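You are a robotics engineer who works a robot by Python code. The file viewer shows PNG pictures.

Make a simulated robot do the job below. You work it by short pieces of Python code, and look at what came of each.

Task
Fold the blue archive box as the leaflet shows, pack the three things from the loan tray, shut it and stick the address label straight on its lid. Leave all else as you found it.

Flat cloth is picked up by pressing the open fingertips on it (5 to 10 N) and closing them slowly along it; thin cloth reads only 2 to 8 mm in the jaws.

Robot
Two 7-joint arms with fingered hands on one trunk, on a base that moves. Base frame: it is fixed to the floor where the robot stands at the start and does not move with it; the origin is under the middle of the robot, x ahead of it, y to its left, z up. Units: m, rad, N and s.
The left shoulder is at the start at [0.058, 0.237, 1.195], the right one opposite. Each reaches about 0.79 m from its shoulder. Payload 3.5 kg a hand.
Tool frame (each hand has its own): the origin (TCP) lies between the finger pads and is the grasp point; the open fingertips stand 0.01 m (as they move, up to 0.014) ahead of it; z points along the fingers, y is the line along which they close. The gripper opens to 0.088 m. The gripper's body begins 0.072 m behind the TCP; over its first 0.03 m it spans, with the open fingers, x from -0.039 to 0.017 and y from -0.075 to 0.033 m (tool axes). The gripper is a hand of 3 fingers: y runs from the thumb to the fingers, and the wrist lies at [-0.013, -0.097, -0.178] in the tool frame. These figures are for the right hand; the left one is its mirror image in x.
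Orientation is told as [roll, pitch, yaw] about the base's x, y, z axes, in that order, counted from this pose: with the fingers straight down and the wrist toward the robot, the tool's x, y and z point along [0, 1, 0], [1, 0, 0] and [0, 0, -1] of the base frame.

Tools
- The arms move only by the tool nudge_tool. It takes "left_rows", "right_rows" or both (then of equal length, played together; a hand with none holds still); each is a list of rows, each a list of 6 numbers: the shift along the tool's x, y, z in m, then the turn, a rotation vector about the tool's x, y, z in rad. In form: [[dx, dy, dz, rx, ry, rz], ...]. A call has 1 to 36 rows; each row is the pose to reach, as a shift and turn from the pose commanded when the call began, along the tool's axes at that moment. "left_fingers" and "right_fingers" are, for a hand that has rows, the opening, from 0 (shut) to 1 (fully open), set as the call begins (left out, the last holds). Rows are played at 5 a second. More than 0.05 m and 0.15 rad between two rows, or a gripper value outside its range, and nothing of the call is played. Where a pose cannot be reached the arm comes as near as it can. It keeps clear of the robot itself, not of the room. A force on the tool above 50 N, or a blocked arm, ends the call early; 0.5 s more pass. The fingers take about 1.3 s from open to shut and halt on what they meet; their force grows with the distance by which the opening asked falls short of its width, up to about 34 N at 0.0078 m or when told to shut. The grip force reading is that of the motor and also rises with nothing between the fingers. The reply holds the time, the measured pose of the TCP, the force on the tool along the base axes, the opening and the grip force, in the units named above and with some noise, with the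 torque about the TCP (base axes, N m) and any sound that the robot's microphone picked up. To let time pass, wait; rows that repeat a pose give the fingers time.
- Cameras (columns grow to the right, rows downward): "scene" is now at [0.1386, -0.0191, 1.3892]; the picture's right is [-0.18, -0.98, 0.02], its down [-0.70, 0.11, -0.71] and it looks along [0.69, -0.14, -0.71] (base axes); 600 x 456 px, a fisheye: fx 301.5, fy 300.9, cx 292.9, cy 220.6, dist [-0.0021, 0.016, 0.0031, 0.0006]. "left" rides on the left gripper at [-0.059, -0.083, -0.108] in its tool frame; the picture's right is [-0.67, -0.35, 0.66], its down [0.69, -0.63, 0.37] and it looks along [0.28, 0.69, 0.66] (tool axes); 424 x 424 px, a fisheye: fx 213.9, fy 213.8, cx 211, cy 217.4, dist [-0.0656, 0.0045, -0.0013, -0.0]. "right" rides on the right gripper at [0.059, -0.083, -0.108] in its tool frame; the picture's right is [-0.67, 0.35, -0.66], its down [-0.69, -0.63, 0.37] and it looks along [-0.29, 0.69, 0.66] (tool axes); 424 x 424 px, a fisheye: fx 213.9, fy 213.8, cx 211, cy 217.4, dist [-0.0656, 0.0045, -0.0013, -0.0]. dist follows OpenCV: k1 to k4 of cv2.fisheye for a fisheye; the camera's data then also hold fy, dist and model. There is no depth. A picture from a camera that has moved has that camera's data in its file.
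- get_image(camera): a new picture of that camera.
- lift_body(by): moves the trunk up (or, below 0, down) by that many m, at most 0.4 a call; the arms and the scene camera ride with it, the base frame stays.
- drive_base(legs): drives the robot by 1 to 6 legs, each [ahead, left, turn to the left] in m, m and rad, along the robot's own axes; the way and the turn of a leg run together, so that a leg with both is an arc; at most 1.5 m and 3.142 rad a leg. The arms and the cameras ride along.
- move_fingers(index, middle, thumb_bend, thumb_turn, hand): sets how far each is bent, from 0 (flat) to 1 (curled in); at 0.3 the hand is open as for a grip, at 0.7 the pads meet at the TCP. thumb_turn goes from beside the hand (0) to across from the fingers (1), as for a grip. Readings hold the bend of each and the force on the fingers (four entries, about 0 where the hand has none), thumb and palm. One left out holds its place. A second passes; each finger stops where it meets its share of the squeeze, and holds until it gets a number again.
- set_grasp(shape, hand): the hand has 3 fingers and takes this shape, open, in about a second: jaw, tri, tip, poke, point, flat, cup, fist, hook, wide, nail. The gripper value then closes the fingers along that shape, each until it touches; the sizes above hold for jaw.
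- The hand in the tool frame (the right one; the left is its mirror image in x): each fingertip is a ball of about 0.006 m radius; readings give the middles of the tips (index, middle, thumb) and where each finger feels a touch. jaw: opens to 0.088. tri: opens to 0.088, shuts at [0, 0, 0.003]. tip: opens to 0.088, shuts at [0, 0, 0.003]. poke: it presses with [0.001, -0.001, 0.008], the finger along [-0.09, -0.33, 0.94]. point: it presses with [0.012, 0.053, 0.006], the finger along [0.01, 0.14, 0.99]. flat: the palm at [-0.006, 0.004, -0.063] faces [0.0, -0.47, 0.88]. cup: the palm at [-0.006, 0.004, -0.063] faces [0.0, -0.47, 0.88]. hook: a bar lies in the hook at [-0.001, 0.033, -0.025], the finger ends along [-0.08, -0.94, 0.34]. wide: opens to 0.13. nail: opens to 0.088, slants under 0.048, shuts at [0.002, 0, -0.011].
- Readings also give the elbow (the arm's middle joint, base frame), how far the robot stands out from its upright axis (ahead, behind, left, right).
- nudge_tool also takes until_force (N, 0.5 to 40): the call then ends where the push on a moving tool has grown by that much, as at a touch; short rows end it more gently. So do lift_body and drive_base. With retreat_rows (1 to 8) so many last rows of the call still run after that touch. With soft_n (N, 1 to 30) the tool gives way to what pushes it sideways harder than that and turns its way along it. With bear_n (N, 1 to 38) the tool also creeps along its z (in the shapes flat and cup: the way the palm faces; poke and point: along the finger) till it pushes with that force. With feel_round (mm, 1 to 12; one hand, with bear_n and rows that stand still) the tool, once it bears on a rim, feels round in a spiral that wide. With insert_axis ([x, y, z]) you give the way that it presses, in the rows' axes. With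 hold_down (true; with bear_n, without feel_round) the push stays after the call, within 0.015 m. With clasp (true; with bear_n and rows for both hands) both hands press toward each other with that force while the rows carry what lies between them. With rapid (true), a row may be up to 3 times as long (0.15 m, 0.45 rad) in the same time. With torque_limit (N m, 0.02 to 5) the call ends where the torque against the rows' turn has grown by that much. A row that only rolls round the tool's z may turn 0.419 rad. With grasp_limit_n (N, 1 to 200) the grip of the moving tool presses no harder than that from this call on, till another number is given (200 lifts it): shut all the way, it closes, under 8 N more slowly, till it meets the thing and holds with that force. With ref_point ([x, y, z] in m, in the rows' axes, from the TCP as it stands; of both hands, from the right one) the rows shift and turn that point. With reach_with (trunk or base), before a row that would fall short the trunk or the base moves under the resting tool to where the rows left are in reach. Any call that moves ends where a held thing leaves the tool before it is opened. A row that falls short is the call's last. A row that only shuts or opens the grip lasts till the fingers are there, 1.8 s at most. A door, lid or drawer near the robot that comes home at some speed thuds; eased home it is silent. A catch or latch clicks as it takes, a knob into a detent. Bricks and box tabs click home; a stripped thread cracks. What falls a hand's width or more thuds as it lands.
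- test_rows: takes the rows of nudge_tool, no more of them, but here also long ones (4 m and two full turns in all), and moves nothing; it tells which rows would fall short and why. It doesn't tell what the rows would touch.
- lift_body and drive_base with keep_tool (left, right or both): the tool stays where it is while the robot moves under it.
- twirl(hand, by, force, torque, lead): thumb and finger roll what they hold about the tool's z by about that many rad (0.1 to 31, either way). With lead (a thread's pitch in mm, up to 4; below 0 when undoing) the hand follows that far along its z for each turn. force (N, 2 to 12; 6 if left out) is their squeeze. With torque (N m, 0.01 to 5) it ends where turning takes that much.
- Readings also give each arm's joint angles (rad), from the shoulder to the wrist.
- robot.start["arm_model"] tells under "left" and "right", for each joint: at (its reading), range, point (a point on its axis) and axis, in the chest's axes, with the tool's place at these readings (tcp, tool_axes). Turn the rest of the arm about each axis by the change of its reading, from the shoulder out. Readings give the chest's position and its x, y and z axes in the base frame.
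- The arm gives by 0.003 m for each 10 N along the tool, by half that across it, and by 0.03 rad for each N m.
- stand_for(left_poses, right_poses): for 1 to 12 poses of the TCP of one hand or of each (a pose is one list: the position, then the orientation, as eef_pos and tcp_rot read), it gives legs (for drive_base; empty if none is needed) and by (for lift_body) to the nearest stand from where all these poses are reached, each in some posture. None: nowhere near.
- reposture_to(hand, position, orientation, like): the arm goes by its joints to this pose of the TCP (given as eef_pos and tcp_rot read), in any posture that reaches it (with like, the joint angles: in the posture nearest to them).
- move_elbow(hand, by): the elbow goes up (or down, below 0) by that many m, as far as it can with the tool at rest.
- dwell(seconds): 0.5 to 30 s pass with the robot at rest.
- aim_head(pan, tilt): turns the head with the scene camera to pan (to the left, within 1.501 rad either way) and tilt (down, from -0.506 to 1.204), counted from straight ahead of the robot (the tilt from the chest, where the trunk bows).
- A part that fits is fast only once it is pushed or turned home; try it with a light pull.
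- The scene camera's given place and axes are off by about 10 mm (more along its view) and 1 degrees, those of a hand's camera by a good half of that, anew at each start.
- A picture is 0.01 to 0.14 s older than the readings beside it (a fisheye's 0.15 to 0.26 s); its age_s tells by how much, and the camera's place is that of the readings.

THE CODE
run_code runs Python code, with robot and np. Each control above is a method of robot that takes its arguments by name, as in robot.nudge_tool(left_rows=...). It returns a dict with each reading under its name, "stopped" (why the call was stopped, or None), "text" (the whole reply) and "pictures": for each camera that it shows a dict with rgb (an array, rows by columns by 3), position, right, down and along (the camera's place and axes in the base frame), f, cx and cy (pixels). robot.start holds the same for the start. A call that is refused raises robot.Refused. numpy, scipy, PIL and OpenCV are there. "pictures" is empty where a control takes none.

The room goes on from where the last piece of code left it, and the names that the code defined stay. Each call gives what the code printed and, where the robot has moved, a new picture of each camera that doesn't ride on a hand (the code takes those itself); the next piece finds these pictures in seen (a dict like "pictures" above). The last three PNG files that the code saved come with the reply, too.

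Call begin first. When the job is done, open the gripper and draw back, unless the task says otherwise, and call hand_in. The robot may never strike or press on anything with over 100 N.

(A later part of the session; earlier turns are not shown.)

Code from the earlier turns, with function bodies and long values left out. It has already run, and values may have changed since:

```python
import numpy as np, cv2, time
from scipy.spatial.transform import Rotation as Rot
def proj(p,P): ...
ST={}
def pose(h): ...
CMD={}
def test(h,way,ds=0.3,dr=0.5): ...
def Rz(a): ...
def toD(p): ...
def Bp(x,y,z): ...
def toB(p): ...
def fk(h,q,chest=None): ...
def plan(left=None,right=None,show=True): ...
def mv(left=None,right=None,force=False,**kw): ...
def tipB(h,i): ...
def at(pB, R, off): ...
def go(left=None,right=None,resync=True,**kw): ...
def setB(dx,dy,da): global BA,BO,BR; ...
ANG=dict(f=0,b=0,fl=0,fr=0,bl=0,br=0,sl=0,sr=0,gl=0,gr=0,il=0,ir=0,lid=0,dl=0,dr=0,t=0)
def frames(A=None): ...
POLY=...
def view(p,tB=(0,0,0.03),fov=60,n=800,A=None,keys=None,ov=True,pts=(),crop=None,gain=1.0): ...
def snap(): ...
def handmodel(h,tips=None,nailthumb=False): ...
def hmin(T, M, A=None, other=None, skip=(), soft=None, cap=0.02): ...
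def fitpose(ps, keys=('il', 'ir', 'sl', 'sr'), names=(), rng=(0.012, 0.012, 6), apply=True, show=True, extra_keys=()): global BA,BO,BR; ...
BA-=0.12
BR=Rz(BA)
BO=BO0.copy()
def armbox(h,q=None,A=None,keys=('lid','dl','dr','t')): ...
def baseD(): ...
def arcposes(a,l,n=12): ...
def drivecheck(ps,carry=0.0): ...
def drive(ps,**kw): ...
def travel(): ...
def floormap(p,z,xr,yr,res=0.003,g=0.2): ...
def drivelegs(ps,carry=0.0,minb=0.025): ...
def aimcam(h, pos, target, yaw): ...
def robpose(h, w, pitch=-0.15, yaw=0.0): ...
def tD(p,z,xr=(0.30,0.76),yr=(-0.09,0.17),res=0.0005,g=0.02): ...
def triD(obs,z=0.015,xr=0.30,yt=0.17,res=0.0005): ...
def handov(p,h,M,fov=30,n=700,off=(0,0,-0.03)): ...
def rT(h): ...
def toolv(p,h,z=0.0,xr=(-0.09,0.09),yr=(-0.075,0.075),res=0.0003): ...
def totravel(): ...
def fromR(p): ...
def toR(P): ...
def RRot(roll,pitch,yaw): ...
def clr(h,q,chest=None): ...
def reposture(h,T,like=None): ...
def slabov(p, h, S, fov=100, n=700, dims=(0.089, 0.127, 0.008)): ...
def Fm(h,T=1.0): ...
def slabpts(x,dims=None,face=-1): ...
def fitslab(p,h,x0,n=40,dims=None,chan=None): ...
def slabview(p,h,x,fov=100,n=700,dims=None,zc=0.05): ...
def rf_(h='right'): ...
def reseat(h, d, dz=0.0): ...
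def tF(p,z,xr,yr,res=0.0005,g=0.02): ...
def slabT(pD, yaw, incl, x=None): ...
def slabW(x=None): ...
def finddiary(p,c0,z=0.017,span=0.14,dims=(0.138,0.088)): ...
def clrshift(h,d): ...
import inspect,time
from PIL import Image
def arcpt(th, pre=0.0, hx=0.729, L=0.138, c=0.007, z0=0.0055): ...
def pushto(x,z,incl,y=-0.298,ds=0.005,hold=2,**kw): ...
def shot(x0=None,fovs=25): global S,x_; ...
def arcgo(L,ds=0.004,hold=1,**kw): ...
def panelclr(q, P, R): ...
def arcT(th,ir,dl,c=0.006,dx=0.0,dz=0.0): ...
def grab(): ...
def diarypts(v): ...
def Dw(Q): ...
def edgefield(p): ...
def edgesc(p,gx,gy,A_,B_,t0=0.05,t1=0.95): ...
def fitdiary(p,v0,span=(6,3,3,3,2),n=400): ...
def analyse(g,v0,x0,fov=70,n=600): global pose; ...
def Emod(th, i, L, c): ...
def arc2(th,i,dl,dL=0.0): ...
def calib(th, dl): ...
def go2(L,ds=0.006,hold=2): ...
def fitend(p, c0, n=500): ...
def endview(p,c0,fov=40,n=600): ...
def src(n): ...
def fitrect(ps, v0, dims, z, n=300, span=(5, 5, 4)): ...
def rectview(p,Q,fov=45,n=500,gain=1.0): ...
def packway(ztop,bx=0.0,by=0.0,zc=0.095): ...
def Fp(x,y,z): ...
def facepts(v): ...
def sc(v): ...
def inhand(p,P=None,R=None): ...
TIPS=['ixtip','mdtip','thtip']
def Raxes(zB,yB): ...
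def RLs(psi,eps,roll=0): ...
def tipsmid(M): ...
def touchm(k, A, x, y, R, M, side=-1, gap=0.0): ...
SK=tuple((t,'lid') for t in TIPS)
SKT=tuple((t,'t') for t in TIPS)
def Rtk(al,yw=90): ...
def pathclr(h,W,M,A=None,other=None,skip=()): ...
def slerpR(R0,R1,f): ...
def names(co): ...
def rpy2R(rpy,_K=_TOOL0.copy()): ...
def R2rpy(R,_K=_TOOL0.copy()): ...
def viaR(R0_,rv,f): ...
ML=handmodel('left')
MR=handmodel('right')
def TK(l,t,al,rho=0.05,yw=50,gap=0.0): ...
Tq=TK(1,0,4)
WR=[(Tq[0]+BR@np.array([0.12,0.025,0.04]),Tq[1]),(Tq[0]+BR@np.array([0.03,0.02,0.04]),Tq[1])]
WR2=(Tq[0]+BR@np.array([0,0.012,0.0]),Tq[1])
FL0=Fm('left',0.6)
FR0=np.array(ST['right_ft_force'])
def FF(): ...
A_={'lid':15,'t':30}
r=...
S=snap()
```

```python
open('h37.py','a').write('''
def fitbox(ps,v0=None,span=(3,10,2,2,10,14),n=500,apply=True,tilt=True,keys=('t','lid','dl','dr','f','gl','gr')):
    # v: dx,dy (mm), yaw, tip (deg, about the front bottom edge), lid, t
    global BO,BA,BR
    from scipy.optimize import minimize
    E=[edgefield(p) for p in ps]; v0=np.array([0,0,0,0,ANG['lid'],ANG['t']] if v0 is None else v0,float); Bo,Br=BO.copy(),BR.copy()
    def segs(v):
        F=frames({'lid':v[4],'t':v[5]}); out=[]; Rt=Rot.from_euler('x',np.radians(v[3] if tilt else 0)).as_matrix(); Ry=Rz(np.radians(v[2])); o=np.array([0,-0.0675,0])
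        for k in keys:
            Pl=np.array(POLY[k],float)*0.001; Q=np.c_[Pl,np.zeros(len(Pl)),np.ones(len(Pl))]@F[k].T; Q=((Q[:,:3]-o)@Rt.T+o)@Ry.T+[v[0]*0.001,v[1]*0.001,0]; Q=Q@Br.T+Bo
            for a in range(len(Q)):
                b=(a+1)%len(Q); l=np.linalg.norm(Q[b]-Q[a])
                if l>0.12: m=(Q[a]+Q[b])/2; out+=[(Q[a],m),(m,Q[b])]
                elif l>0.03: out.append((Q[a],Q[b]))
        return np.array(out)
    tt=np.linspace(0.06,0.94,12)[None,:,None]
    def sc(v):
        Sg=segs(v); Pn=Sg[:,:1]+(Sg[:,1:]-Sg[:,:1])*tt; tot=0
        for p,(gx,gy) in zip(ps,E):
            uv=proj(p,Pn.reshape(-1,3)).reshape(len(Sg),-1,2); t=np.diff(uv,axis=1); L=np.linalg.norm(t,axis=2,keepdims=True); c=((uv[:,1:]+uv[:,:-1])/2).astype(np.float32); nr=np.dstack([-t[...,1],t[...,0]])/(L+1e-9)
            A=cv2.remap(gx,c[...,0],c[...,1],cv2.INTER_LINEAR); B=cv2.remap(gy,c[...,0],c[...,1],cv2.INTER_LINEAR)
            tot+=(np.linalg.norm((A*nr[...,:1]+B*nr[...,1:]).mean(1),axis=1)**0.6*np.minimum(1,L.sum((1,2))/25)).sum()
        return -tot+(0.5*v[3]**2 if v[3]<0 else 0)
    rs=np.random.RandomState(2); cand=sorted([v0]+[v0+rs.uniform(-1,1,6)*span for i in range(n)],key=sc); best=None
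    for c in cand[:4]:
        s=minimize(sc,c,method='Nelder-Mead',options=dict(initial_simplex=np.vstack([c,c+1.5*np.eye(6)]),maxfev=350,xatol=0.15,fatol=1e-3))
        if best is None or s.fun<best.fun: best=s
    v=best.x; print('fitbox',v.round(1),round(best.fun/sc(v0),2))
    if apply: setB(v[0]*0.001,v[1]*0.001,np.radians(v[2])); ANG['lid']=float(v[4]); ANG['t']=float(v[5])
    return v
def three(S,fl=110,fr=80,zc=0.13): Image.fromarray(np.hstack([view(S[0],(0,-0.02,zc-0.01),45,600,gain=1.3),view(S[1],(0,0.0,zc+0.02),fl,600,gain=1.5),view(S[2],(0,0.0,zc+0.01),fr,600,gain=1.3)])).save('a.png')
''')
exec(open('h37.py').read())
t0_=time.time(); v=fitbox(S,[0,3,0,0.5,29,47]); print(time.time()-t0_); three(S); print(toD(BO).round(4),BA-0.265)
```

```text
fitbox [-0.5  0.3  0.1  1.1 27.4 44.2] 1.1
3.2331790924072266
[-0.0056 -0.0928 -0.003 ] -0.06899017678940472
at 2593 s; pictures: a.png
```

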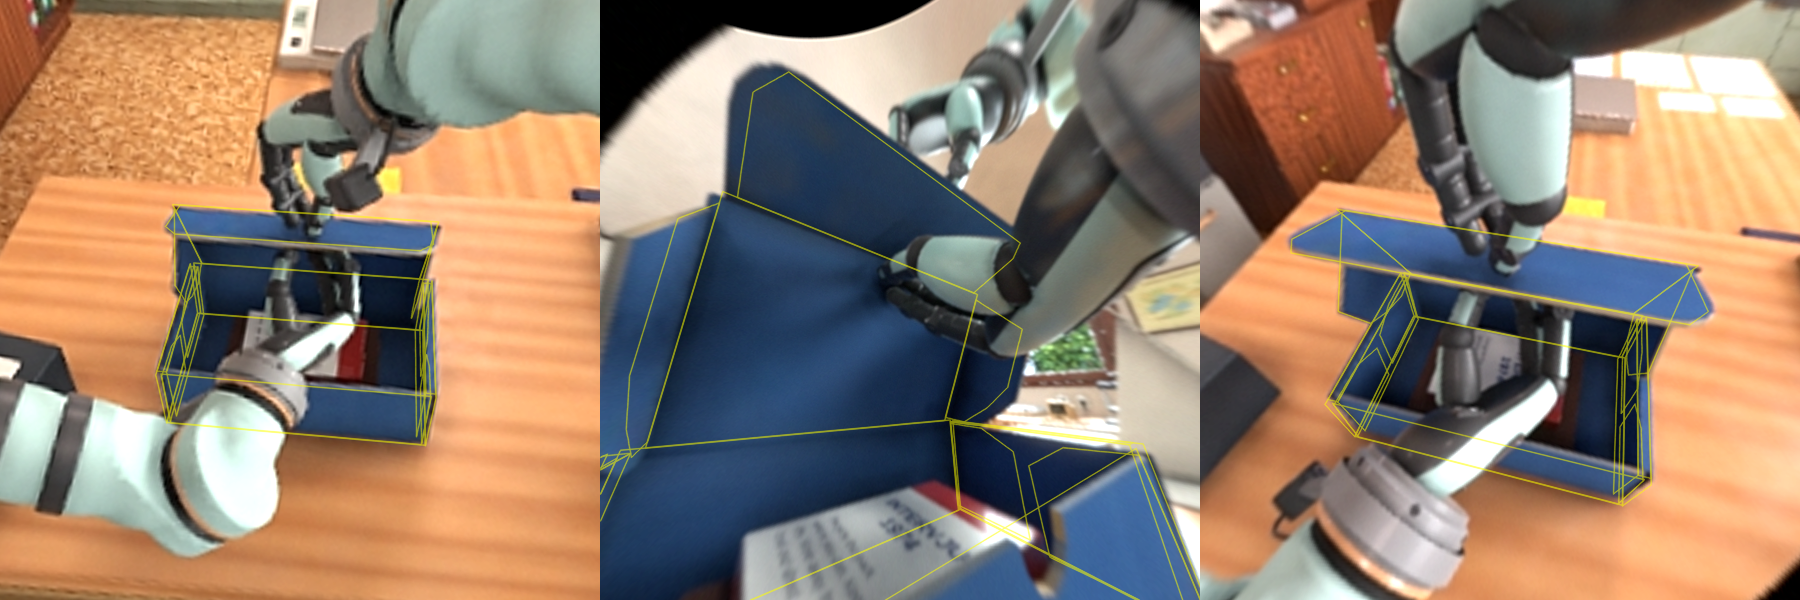

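```python
open('h37.py','a').write('''
def flat(k,pB,A=None): return (np.linalg.inv(frames(A)[k])@np.r_[pB,1])[:3]
def onpanel(k,A,x,y,R,c,side=-1,off=0.0075):
    # hand pose with the tool point c (a tip's middle) at 'off' over the flat point of panel k
    return at((frames(A)[k]@np.array([x,y,side*off,1]))[:3],R,c)
''')
exec(open('h37.py').read())
tipsR=np.array(ST['right_fingertips']); P,R=CMD['right']
for i in range(3): print('R',i,flat('t',toB(P+R@tipsR[i]),{'lid':28.4}).round(4),'L',flat('lid',tipB('left',i),{'lid':28.4}).round(4))
MLn=handmodel('left'); MRn=handmodel('right'); SKL=SK+(('ix','lid'),('md','lid'),('th','lid'))
for t in (60,70,80,90,100): print(t,hmin(pose('left'),MLn,{'lid':28,'t':t},skip=SKL))
fx=flat('t',toB(P+R@tipsR[2]),{'lid':28.4})
Lf=[(28.4,44.2,-4),(28,55,-6),(27.5,65,-12),(27,75,-18),(27,85,-26),(27,97,-35)]
Wf=[onpanel('t',{'lid':l,'t':t},fx[0],fx[1],Rtk(al,50),tipsR[2],off=-fx[2]) for l,t,al in Lf]
for T_,(l,t,al) in zip(Wf,Lf): print(toB(T_[0]).round(4),hmin(T_,MRn,{'lid':l,'t':t},other=(pose('left'),MLn),skip=(('thtip','t'),('th','t'))))
plan(right=Wf)
```

```text
R 0 [-0.0059  0.3119 -0.0116] L [0.0034 0.2431 0.0095]
R 1 [ 0.0016  0.3011 -0.015 ] L [0.0093 0.2553 0.0081]
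R 2 [ 0.008   0.3172 -0.009 ] L [-0.0074  0.2548  0.0128]
60 (np.float64(0.008462201748616057), 'mdtip-t')
70 (np.float64(0.007997023338304765), 'mdtip-t')
80 (np.float64(0.004301813070284473), 'thenar-t')
90 (np.float64(-0.004990304128970801), 'thenar-t')
100 (np.float64(-0.008101872985187364), 'th-t')
[ 0.0021 -0.0322  0.2117] (np.float64(0.0045763701986818355), 'ixtip-t')
[ 0.0021 -0.0351  0.204 ] (np.float64(0.003770356589977225), 'ixtip-t')
[ 0.0021 -0.0363  0.1969] (np.float64(0.0034059540696529675), 'ixtip-t')
[ 0.002  -0.0363  0.1896] (np.float64(0.0030411176565866135), 'ixtip-t')
[ 0.0018 -0.0361  0.1814] (np.float64(0.002819647862874996), 'ixtip-t')
[ 0.0016 -0.0339  0.1717] (np.float64(-0.0031197818152244048), 'ixtip-other')
right {'ik': 0.0, 'leaflet': 0.122, 'holder': 0.22, 'table': 0.19} q [ 1.49  0.79 -1.42  1.98  0.69 -1.1   1.17] elbow [ 0.37 -0.21  0.34]
arm-arm 0.041
at 2593 s; pictures: none, as the robot has not moved
```

```python
tipsL=np.array(ST['left_fingertips']); Pl,Rl=CMD['left']; cL=toB(Pl+Rl@tipsL[1]); res=[]
for dn in (0.0,0.008):
  for psi in (-20,-10,0):
    for eps in (30,36,42):
      for roll in (-25,-12,0,10):
        c2=cL+dn*np.array([0,np.sin(0.49),-np.cos(0.49)]); T_=at(c2,RLs(psi,eps,roll),tipsL[1]); c=hmin(T_,MLn,{'lid':28,'t':97},skip=SKL); c3=min(flat('lid',toB(T_[0]+T_[1]@tp),{'lid':28.4})[2] for tp in tipsL)
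        res.append((round(float(c[0]),4),c[1],dn,psi,eps,roll,round(float(c3),4)))
res.sort(reverse=True); print(res[:6]); print([r for r in res if r[2]==0][:3])
```

```text
[(0.0046, 'cam-f', 0.008, -20, 36, -12, 0.0054), (0.004, 'thenar-t', 0.008, -20, 42, -25, 0.0051), (0.0029, 'thenar-t', 0.008, -20, 30, -12, 0.0061), (0.0025, 'thenar-t', 0.0, -20, 30, 0, 0.0059), (0.0006, 'flange-f', 0.0, 0, 42, 0, 0.0028), (0.0004, 'thenar-t', 0.008, -10, 36, -25, 0.0053)]
[(0.0025, 'thenar-t', 0.0, -20, 30, 0, 0.0059), (0.0006, 'flange-f', 0.0, 0, 42, 0, 0.0028), (-0.0005, 'thenar-t', 0.0, -20, 36, -12, 0.0054)]
at 2593 s; pictures: none, as the robot has not moved
```

```python
r=go(right=Wf[1:3],resync=False,ds=0.004,quiet=True,hold=2,until_force=8); print(r['stopped'],FF(),ST['left_finger forces'],ST['right_finger forces'])
r=go(right=Wf[3:5],resync=False,ds=0.004,quiet=True,hold=3,until_force=6); print(r['stopped'],FF(),ST['left_finger forces'],ST['right_finger forces'])
S=snap(); v=fitbox(S,[0,0,0,0.3,28,82],span=(2,6,1.5,1,6,10),n=300); three(S); print(toD(BO).round(4),BA-0.265)
```

```text
None (array([ 0.6, -0.9, -0.4]), array([1.9, 1.3, 4.3])) [0.0, 3.6, 0.0, 0.1, 0.0, 0.0] [0.0, 0.0, 0.0, 0.0, 3.7, 0.0]
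None (array([-0.6,  0.6,  1.5]), array([ 0.7, -2.4,  3.2])) [0.0, 0.4, 0.0, 0.1, 0.0, 0.1] [0.1, 0.1, 0.0, 0.0, 3.6, 0.0]
fitbox [ 2.6  0.  -0.3  0.4 27.5 85.5] 1.08
[-0.003  -0.0929 -0.003 ] -0.0740207214545536
at 2597 s; pictures: scene, a.png
```

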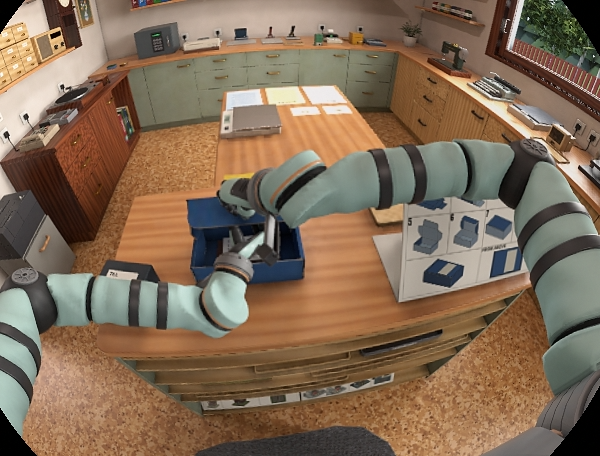

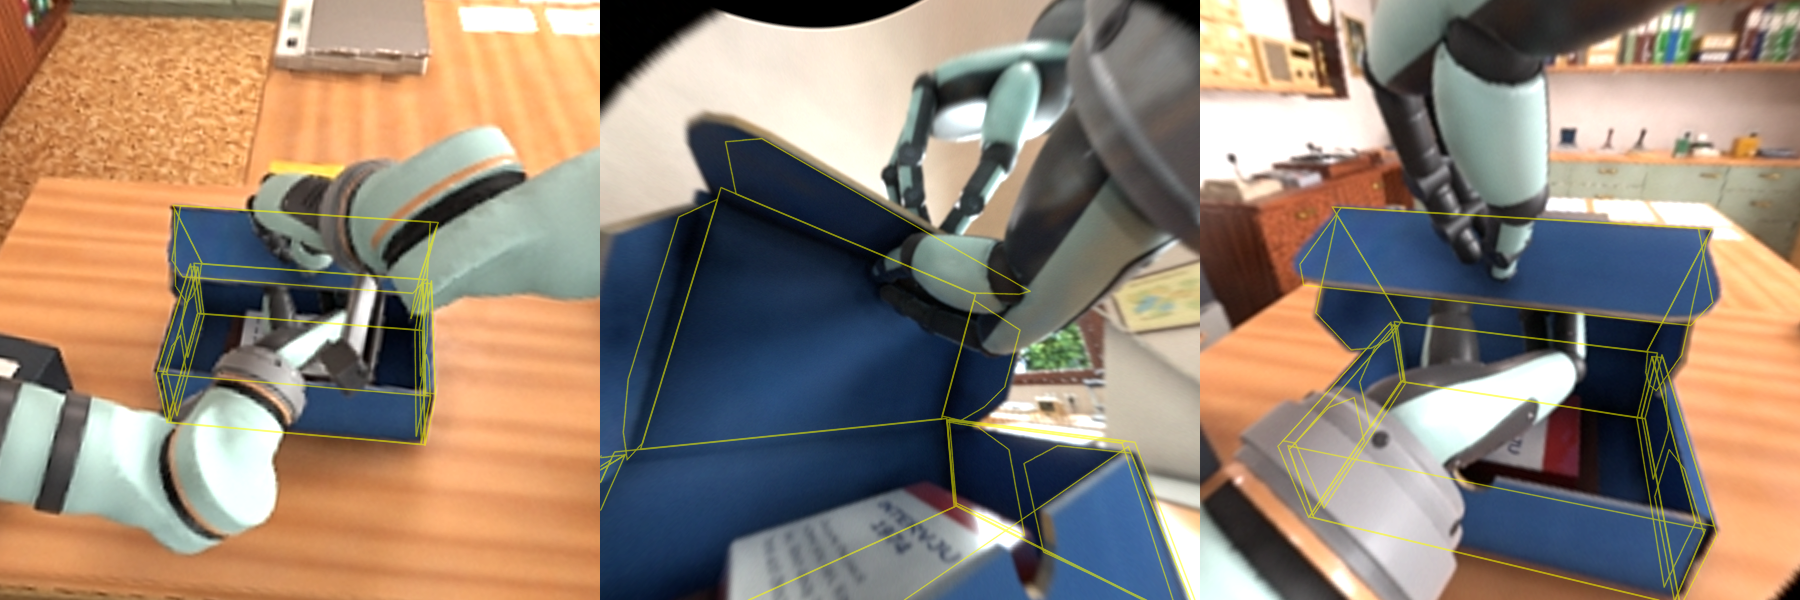

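```python
Pl,Rl=CMD['left']; MLn=handmodel('left'); MRn=handmodel('right'); OR=(pose('right'),MRn)
WLo=[(Pl+BR@np.array([0,-0.02,-0.012]),Rl),(Pl+BR@np.array([-0.005,-0.07,-0.035]),Rl),(Pl+BR@np.array([-0.02,-0.11,-0.025]),Rl)]
print(pathclr('left',WLo[1:],MLn,other=OR,skip=SKL)); 
def Rbs(yw,al=0,be=0):
    # left hand behind the box: fingers down, tool y turned yw deg to the right of +y; top leaning back by al and left by be
    a,b,w=np.radians([al,be,yw]); return Raxes((np.sin(b),-np.sin(a),-np.cos(a)*np.cos(b)),(np.sin(w),np.cos(w),0))
res=[]
for xs_ in (-0.01,-0.04):
 for yw in (60,75,90):
  for al in (0,8,16):
    T_=touchm('b',{},xs_,0.0675+0.05,Rbs(yw,al),MLn,side=-1,gap=0.0005); c=hmin(T_,MLn,{'lid':27,'t':90},skip=tuple((t,'b') for t in TIPS)); w=T_[0]+T_[1]@np.array([0.013,-0.097,-0.178])
    res.append((xs_,yw,al,round(float(c[0]),4),c[1],round(float(np.linalg.norm(w-fk('left',np.array(ST['left_joint angles']))[2][1])),3)))
for r_ in res: print(r_)
```

```text
(0.0012, 'th-t', 0, 16)
(-0.01, 60, 0, -0.0105, 'cam-t', 0.582)
(-0.01, 60, 8, -0.0144, 'cam-t', 0.606)
(-0.01, 60, 16, -0.0087, 'cam-lid', 0.631)
(-0.01, 75, 0, -0.0082, 'cam-lid', 0.603)
(-0.01, 75, 8, -0.0156, 'cam-lid', 0.628)
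(-0.01, 75, 16, 0.0019, 'cam-lid', 0.654)
(-0.01, 90, 0, -0.0159, 'cam-lid', 0.63)
(-0.01, 90, 8, 0.0003, 'cam-lid', 0.655)
(-0.01, 90, 16, 0.002, 'ix-b', 0.68)
(-0.04, 60, 0, -0.0105, 'cam-t', 0.577)
(-0.04, 60, 8, -0.0144, 'cam-t', 0.601)
(-0.04, 60, 16, -0.0087, 'cam-lid', 0.627)
(-0.04, 75, 0, -0.008, 'cam-dl', 0.599)
(-0.04, 75, 8, -0.0086, 'cam-dl', 0.624)
(-0.04, 75, 16, 0.0022, 'th-b', 0.65)
(-0.04, 90, 0, -0.0007, 'ix-b', 0.627)
(-0.04, 90, 8, 0.0012, 'ix-b', 0.652)
(-0.04, 90, 16, 0.002, 'ix-b', 0.676)
at 2597 s; pictures: none, as the robot has not moved
```

```python
SKlid=tuple((t,'lid') for t in TIPS); shL=fk('left',np.array(ST['left_joint angles']))[2][1]
def LT(l,yw=80,al=0,sl=0.08,x=-0.05,gap=0.0): return touchm('lid',{'lid':l},x,0.137+sl,Rbs(yw,al),MLn,side=-1,gap=gap)
def RT_(l,t,al,rho,gap=0.0,yw=50): return touchm('t',{'lid':l,'t':t},fxm[0],0.268+rho,Rtk(al,yw),MRn,side=-1,gap=gap)
P,R=CMD['right']; fxm=flat('t',toB(P+R@tipsmid(MRn))); print('tips mid on tuck',fxm.round(4))
SEQ=[(27.5,85.5,-26,0.0415),(30,95,-35,0.041),(40,101,-45,0.040),(50,105,-52,0.039),(58,108,-55,0.038),(64,108,-55,0.037),(70,105,-55,0.036)]
print(toB(P).round(4),toB(RT_(*SEQ[0])[0]).round(4))
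for l,t,al,rho in SEQ:
    A_={'lid':l,'t':t}; TR_=RT_(l,t,al,rho); TL_=LT(l); cR=hmin(TR_,MRn,A_,other=(TL_,MLn),skip=SKT); cL=hmin(TL_,MLn,A_,other=(TR_,MRn),skip=SKlid)
    ds_=[round(float(-flat('t',toB(TR_[0]+TR_[1]@tp),A_)[2])*1000,1) for tp in np.array(ST['right_fingertips'])]
    print(l,t,'R',toB(TR_[0]).round(3),round(float(cR[0]),4),cR[1],ds_,'L',toB(TL_[0]).round(3),round(float(cL[0]),4),cL[1],round(float(np.linalg.norm(TL_[0]+TL_[1]@np.array([0.013,-0.097,-0.178])-shL)),3))
plan(right=[RT_(*a) for a in SEQ]); print(test('right',[RT_(*a) for a in SEQ],0.03,0.14).split('\n')[0][:200])
```

```text
tips mid on tuck [-0.0021  0.3084 -0.0102]
[-0.0005 -0.0361  0.1814] [-0.0006 -0.0364  0.1795]
27.5 85.5 R [-0.001 -0.036  0.179] 0.006 md-t [9.0, 8.9, 7.5] L [-0.052  0.041  0.149] 0.0033 ix-lid 0.559
30 95 R [-0.    -0.038  0.168] 0.0049 md-t [8.7, 8.0, 7.5] L [-0.052  0.038  0.148] 0.0035 ix-lid 0.555
40 101 R [-0.    -0.051  0.145] 0.004 md-t [9.5, 7.5, 8.6] L [-0.052  0.024  0.142] 0.0042 ix-lid 0.543
50 105 R [-0.    -0.06   0.123] 0.0035 md-t [11.0, 7.5, 10.5] L [-0.052  0.013  0.133] 0.0049 ix-lid 0.531
58 108 R [-0.    -0.066  0.106] 0.003 md-t [12.7, 7.5, 12.5] L [-0.052  0.004  0.124] 0.0053 ix-lid 0.524
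64 108 R [-0.    -0.07   0.093] 0.0026 md-t [13.9, 7.5, 13.9] L [-0.052 -0.001  0.117] 0.0055 ix-lid 0.519
70 105 R [-0.    -0.074  0.08 ] 0.0023 md-t [14.5, 7.5, 14.6] L [-0.052 -0.005  0.109] 0.0057 ix-lid 0.515
right {'ik': 0.0, 'leaflet': 0.101, 'holder': 0.171, 'table': 0.055} q [ 1.2   0.67 -1.57  2.01  0.02 -1.26  1.23] elbow [ 0.37 -0.23  0.25]
arm-arm -0.054
right hand would fall short: row 7, 8, 9 (row 7: the arm would meet the other arm; short by 0.004 m and 0.017 rad; the last pose is in reach with the trunk moved by -0.05 m; with reach_with the robot
at 2597 s; pictures: scene
```

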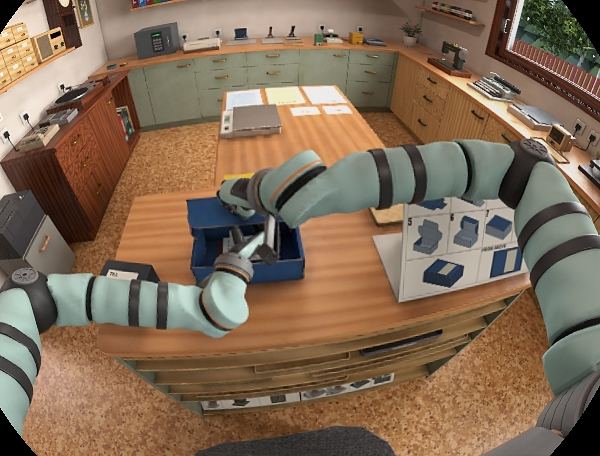

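```python
Tl=LT(27.5,gap=0.012); Rl=WLo[-1][1]; Rv0=Rbs(10)
WLa=[(Bp(-0.08,-0.115,0.16),slerpR(Rl,Rv0,0.3)),(Bp(-0.15,-0.08,0.2),slerpR(Rl,Rv0,0.7)),(Bp(-0.175,-0.02,0.225),Rv0),(Bp(-0.16,0.045,0.23),Rbs(50)),(Bp(-0.10,0.075,0.215),Rbs(80)),(Tl[0]+BR@np.array([0,0.015,0.02]),Tl[1]),Tl]
ANG['lid']=27.5; ANG['t']=85.5
c0=CMD['left']; CMD['left']=WLo[-1]; print(pathclr('left',WLa,MLn,other=OR)); CMD['left']=c0
plan(left=WLo+WLa); t_=test('left',WLo+WLa,0.04,0.2).split('\n')[0][:300]; print(t_)
r=go(left=WLo,resync=False,ds=0.006,quiet=True,until_force=4,hold=2); print(r['stopped'],FF(),ST['right_finger forces'])
```

```text
(0.0125, 'ixtip-lid', 72, 73)
left {'ik': 0.0, 'leaflet': 0.25, 'holder': 0.079, 'table': 0.043} q [ 1.31  0.08  0.24  0.73  1.34 -2.1  -0.43] elbow [-0.18 -0.23  0.26]
arm-arm 0.038
every row is in reach
None (array([-0.5,  0.3,  1.4]), array([ 0.8, -0.9,  1.3])) [0.0, 0.0, 0.0, 0.1, 2.2, 0.0]
at 2602 s; pictures: scene
```

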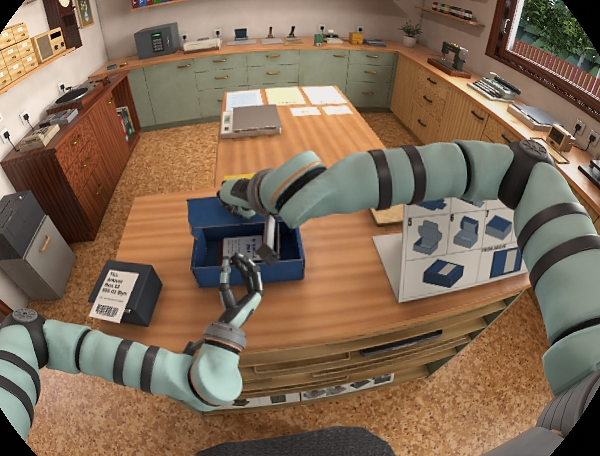

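```python
r=mv(left=WLa[:-2],ds=0.025,dr=0.13,quiet=True); print(np.linalg.norm(pose('left')[0]-WLa[-3][0]).round(4),armbox('left'),ST['left_joint angles'])
r=go(left=WLa[-2:],resync=False,ds=0.008,quiet=True,until_force=3,hold=1); print(r['stopped'],ST['right_finger forces'])
S=snap(); v=fitbox([S[0],S[2],S[1]],[0,0,0,0.0,28,85],span=(2,4,1.5,0.5,5,7),n=250); three(S,fl=100); print(toD(BO).round(4),BA-0.265)
```

```text
0.0048 0.136 [1.482, 0.255, 0.141, 0.525, 1.522, -2.124, -0.456]
None [0.0, 0.0, 0.0, 0.1, 2.3, 0.0]
fitbox [-0.5  2.9 -0.1  0.9 27.4 79.5] 1.12
[-0.0033 -0.09   -0.003 ] -0.0762346634716336
at 2614 s; pictures: scene, a.png
```

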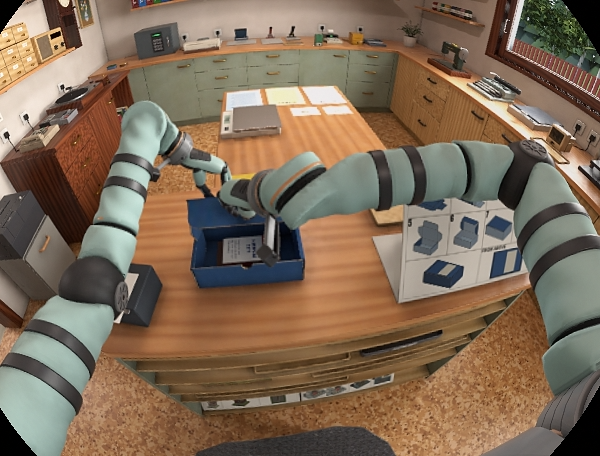

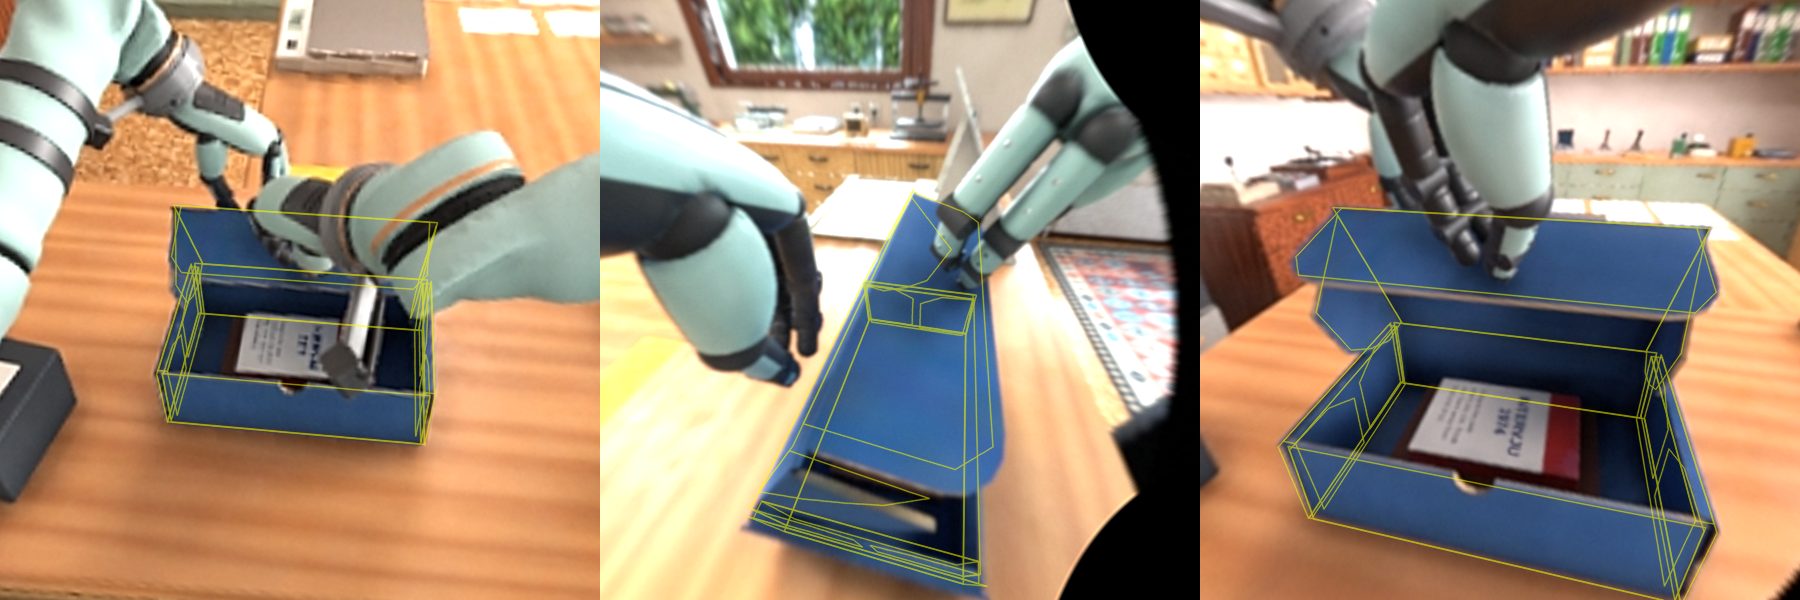

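```python
v=fitbox([S[0],S[2]],[0,-1,0,0.0,28,84],span=(2,3,1,0.3,3,4),n=200,tilt=False)
MLn=handmodel('left'); MRn=handmodel('right'); P,R=CMD['right']; fxm=flat('t',toB(P+R@tipsmid(MRn))); print(fxm.round(4),[round(float(-flat('t',toB(P+R@tp))[2])*1000,1) for tp in np.array(ST['right_fingertips'])])
l0=ANG['lid']
r=go(left=LT(l0,gap=-0.004),resync=False,ds=0.002,quiet=True,until_force=1.5); print(r['stopped'],flat('lid',tipB('left',0)).round(4),ST['left_finger forces'])
```

```text
fitbox [-0.1 -0.3  0.2  1.9 27.6 85.1] 1.01
[-0.0009  0.3109 -0.011 ] [11.5, 11.4, 10.1]
stopped in row 7 (left hand): the force on the tool changed by as much as was asked; the commanded pose now lies on the row's line, as far along as the tool got [-0.0445  0.2208 -0.0069] [0.0, 0.1, 0.0, 0.0, 0.0, 0.0]
at 2616 s; pictures: scene
```

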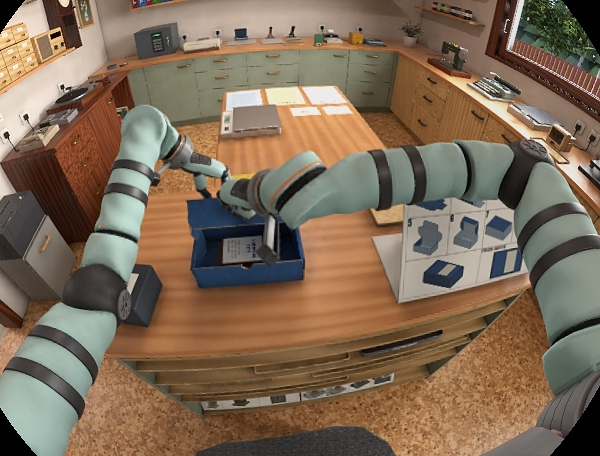

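```python
def both(L_,ds=0.005,hold=2,gl=-0.002,gr=0.002,**kw):
    r=go(left=[LT(a[0],gap=gl) for a in L_],right=[RT_(*a,gap=gr) for a in L_],resync=False,ds=ds,dr=0.06,quiet=True,hold=hold,**kw)
    print(L_[-1],r['stopped'] or '',FF(),'ffL',ST['left_finger forces'][:5],'ffR',ST['right_finger forces'][:5],ST.get('heard')); return r
ST['heard']=None
both([(30,89,-30,0.0425),(34,95,-37,0.042),(40,100,-45,0.041)],until_force=9)
both([(44,103,-49,0.0405),(48,105,-52,0.040)],until_force=9)
S=snap(); v=fitbox([S[0],S[2]],[0,0,0,0.0,48,104],span=(2,5,1.5,0.3,5,7),n=300,tilt=False); three(S,fl=100,zc=0.1); print(toD(BO).round(4),BA-0.265)
```

```text
(40, 100, -45, 0.041)  (array([0.9, 3.1, 2.8]), array([ 1. , -2.3,  1. ])) ffL [1.8, 0.0, 0.1, 0.1, 0.0] ffR [0.0, 0.0, 0.0, 0.0, 3.1] None
(48, 105, -52, 0.04)  (array([-0.3,  0.9,  2.8]), array([ 0.5, -3.4,  2. ])) ffL [1.5, 0.0, 0.0, 0.0, 0.0] ffR [0.0, 1.0, 0.0, 0.1, 2.8] None
fitbox [ 1.  -2.3  0.4  1.4 50.5 95.1] 1.15
[-0.0026 -0.0926 -0.003 ] -0.06592467367627494
at 2621 s; pictures: scene, a.png
```

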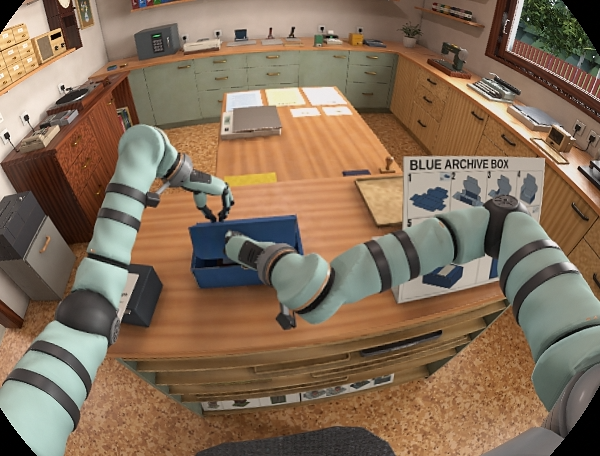

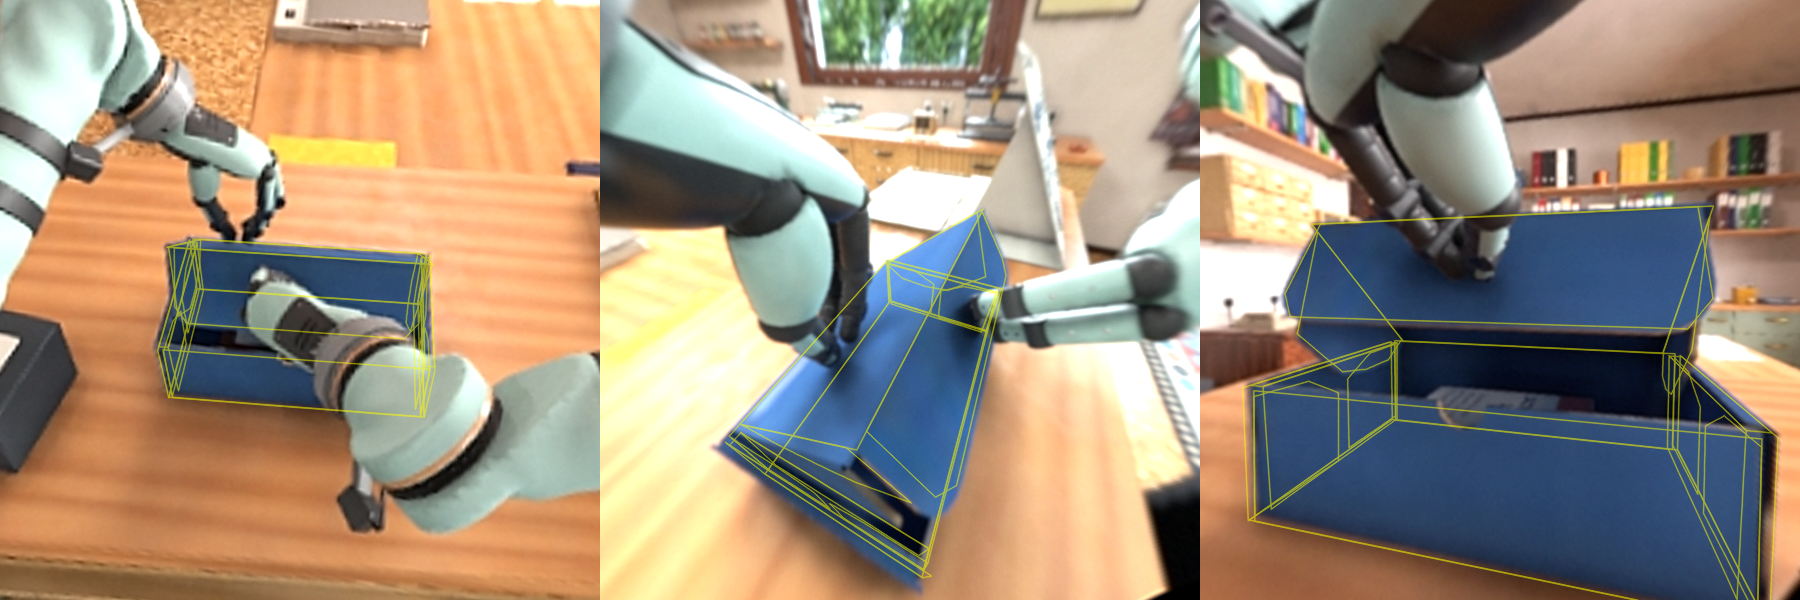

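```python
MRn=handmodel('right'); MLn=handmodel('left')
for lab,(P,R) in (('cmd',CMD['right']),('meas',pose('right'))): print(lab,[flat('t',toB(P+R@tp)).round(4).tolist() for tp in np.array(ST['right_fingertips'])],flat('t',toB(P+R@tipsmid(MRn))).round(4))
print('L',[flat('lid',tipB('left',i)).round(4).tolist() for i in range(3)]); rf_()
a=view(S[2],(0.0,-0.05,0.1),75,900,gain=1.6,keys=('t','f','lid')); Image.fromarray(a).save('a.png'); print(toB(np.array(S[2]['position'])).round(3))
```

```text
cmd [[-0.0072, 0.3049, -0.0025], [-0.0015, 0.2939, -0.0037], [0.0036, 0.3069, -0.0038]] [-0.0017  0.3019 -0.0033]
meas [[-0.0067, 0.3031, -0.0033], [-0.001, 0.2921, -0.0045], [0.0041, 0.3052, -0.0046]] [-0.0012  0.3001 -0.0041]
L [[-0.048, 0.2184, -0.0094], [-0.0499, 0.2069, -0.0184], [-0.0633, 0.217, -0.0115]]
[[0.0032, 0.0053, 0.0039], [-0.0091, 0.0053, 0.0021], [0.0001, -0.0052, 0.0028]] [0.7, 0.71, 0.71, 1.0] [0.  1.  2.8] 0.0017 0.7
[ 0.052 -0.206  0.122]
at 2621 s; pictures: a.png
```

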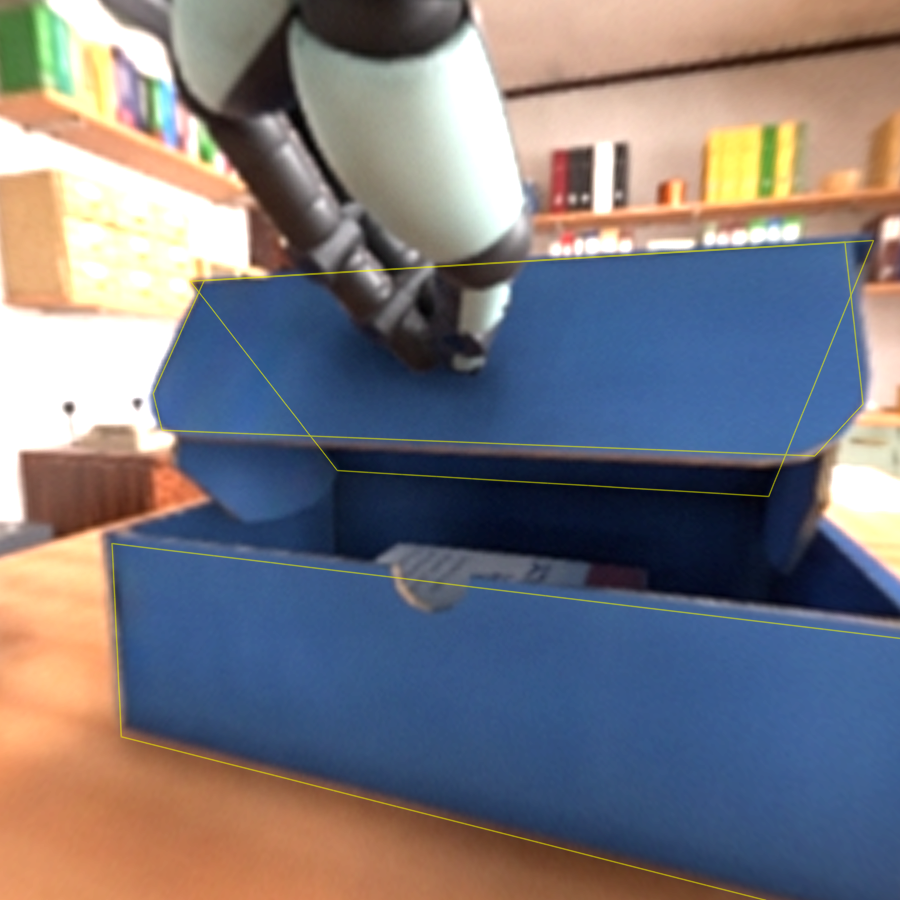

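```python
open('h37.py','a').write('''
def fitrel(p,v0,span=(6,4,6,4,8),n=400,keys=('t','lid','dl','f','gl','sl','gr')):
    # camera shift (B axes, mm) + lid,t from one picture; the box stays
    from scipy.optimize import minimize
    gx,gy=edgefield(p); v0=np.array(v0,float); tt=np.linspace(0.06,0.94,12)[None,:,None]
    def segs(v):
        F=frames({'lid':v[3],'t':v[4]}); out=[]
        for k in keys:
            Pl=np.array(POLY[k],float)*0.001; Q=(np.c_[Pl,np.zeros(len(Pl)),np.ones(len(Pl))]@F[k].T)[:,:3]-v[:3]*0.001; Q=Q@BR.T+BO
            for a in range(len(Q)):
                b=(a+1)%len(Q); l=np.linalg.norm(Q[b]-Q[a])
                if l>0.12: m=(Q[a]+Q[b])/2; out+=[(Q[a],m),(m,Q[b])]
                elif l>0.015: out.append((Q[a],Q[b]))
        return np.array(out)
    def sc(v):
        Sg=segs(v); Pn=Sg[:,:1]+(Sg[:,1:]-Sg[:,:1])*tt
        uv=proj(p,Pn.reshape(-1,3)).reshape(len(Sg),-1,2); t=np.diff(uv,axis=1); L=np.linalg.norm(t,axis=2,keepdims=True); c=((uv[:,1:]+uv[:,:-1])/2).astype(np.float32); nr=np.dstack([-t[...,1],t[...,0]])/(L+1e-9)
        A=cv2.remap(gx,c[...,0],c[...,1],cv2.INTER_LINEAR); B=cv2.remap(gy,c[...,0],c[...,1],cv2.INTER_LINEAR)
        return -(np.linalg.norm((A*nr[...,:1]+B*nr[...,1:]).mean(1),axis=1)**0.6*np.minimum(1,L.sum((1,2))/25)).sum()
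    rs=np.random.RandomState(2); cand=sorted([v0]+[v0+rs.uniform(-1,1,5)*span for i in range(n)],key=sc); best=None
    for c in cand[:4]:
        s=minimize(sc,c,method='Nelder-Mead',options=dict(initial_simplex=np.vstack([c,c+1.5*np.eye(5)]),maxfev=300,xatol=0.15,fatol=1e-3))
        if best is None or s.fun<best.fun: best=s
    v=best.x; print('fitrel',v.round(1),round(best.fun/sc(v0),2)); p2=dict(p); p2['position']=np.array(p['position'])+BR@(v[:3]*0.001); return v,p2
''')
exec(open('h37.py').read())
vl,p2=fitrel(S[1],[3,0,-3,50,99]); print(toB(np.array(S[1]['position'])).round(3))
A_={'lid':vl[3],'t':vl[4]}
Image.fromarray(np.hstack([view(p2,(-0.05,-0.02,0.09),85,750,gain=1.4,ov=False),view(p2,(-0.05,-0.02,0.09),85,750,gain=1.4,A=A_,keys=('t','lid','dl','f','gl','sl'))])).save('a.png')
```

```text
fitrel [ 5.8  0.3 -2.5 50.6 94. ] 1.57
[-0.122 -0.056  0.24 ]
at 2621 s; pictures: a.png
```

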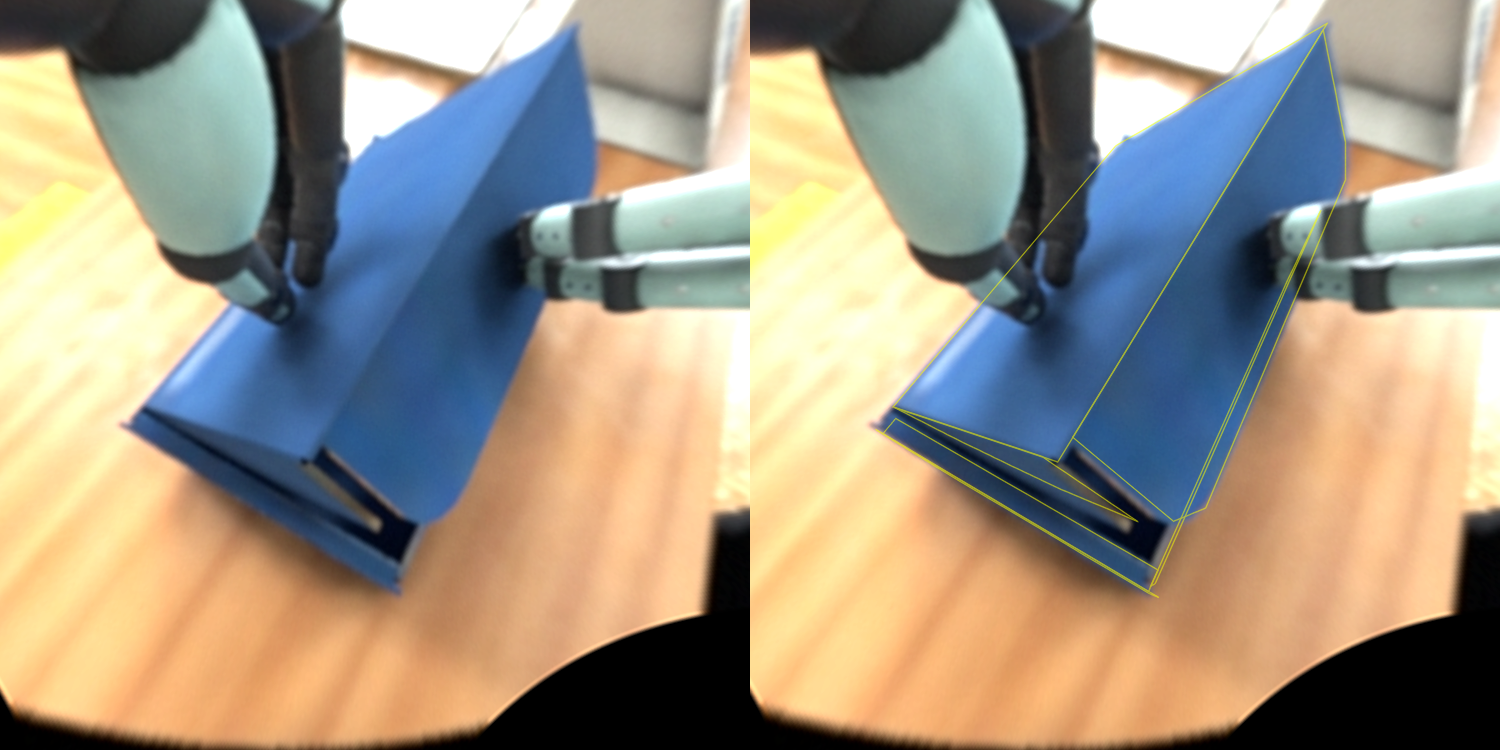

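```python
ANG['lid']=50.6; ANG['t']=95.0
P,R=CMD['right']; tR=np.array(ST['right_fingertips']); fm=flat('t',toB(P+R@tR[1])); print(fm)
Pl,Rl=CMD['left']; tL=np.array(ST['left_fingertips']); fl_=flat('lid',toB(Pl+Rl@tL[0])); print(fl_)
def R3(l,t,al): return onpanel('t',{'lid':l,'t':t},fm[0],fm[1],Rtk(al,50),tR[1],off=-fm[2])
def L3(l): return onpanel('lid',{'lid':l},fl_[0],fl_[1],Rl,tL[0],off=-fl_[2])
def both3(L_,ds=0.004,hold=2,dl=0.0,**kw):
    r=go(left=[L3(a[0]+dl) for a in L_],right=[R3(*a) for a in L_],resync=False,ds=ds,dr=0.05,quiet=True,hold=hold,**kw)
    print(L_[-1],r['stopped'] or '',FF(),'ffL',ST['left_finger forces'][:5],'ffR',ST['right_finger forces'][:5],ST.get('heard')); return r
for a in [(56,108,-62),(64,108,-62),(69,106,-62)]:
    T_=R3(*a); print(a,hmin(T_,MRn,{'lid':a[0],'t':a[1]},skip=SKT+(('md','t'),('ix','t'),('th','t'))),toB(T_[0]+T_[1]@np.array([0.062,-0.088,-0.113])).round(3))
both3([(53,101,-57),(56,108,-62)],until_force=10)
S=snap(); vl,p2=fitrel(S[1],[5.8,0.3,-2.5,56,105],span=(2,4,2,4,8),n=250); A_={'lid':vl[3],'t':vl[4]}
Image.fromarray(np.hstack([view(p2,(-0.05,-0.02,0.09),85,700,gain=1.4,A=A_,keys=('t','lid','dl','f','gl','sl')),view(S[2],(0.0,-0.05,0.09),80,700,gain=1.6,A=A_,keys=('t','f','lid'))])).save('a.png')
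```

```text
[-0.0015  0.2937 -0.0037]
[-0.0451  0.2189 -0.0112]
(56, 108, -62) (np.float64(0.014121446713313841), 'md-lid') [ 0.059 -0.199  0.086]
(64, 108, -62) (np.float64(0.012936037913010155), 'md-lid') [ 0.059 -0.205  0.069]
(69, 106, -62) (np.float64(0.007568253024454525), 'thtip-f') [ 0.059 -0.209  0.058]
(56, 108, -62)  (array([0.7, 3.5, 3.7]), array([ 0.3, -4.7,  0.4])) ffL [3.6, 0.1, 0.0, 0.1, 0.1] ffR [0.7, 2.7, 0.0, 0.1, 1.3] None
fitrel [ 7.8 -3.7 -1.8 56.6 99. ] 1.22
at 2622 s; pictures: scene, a.png
```

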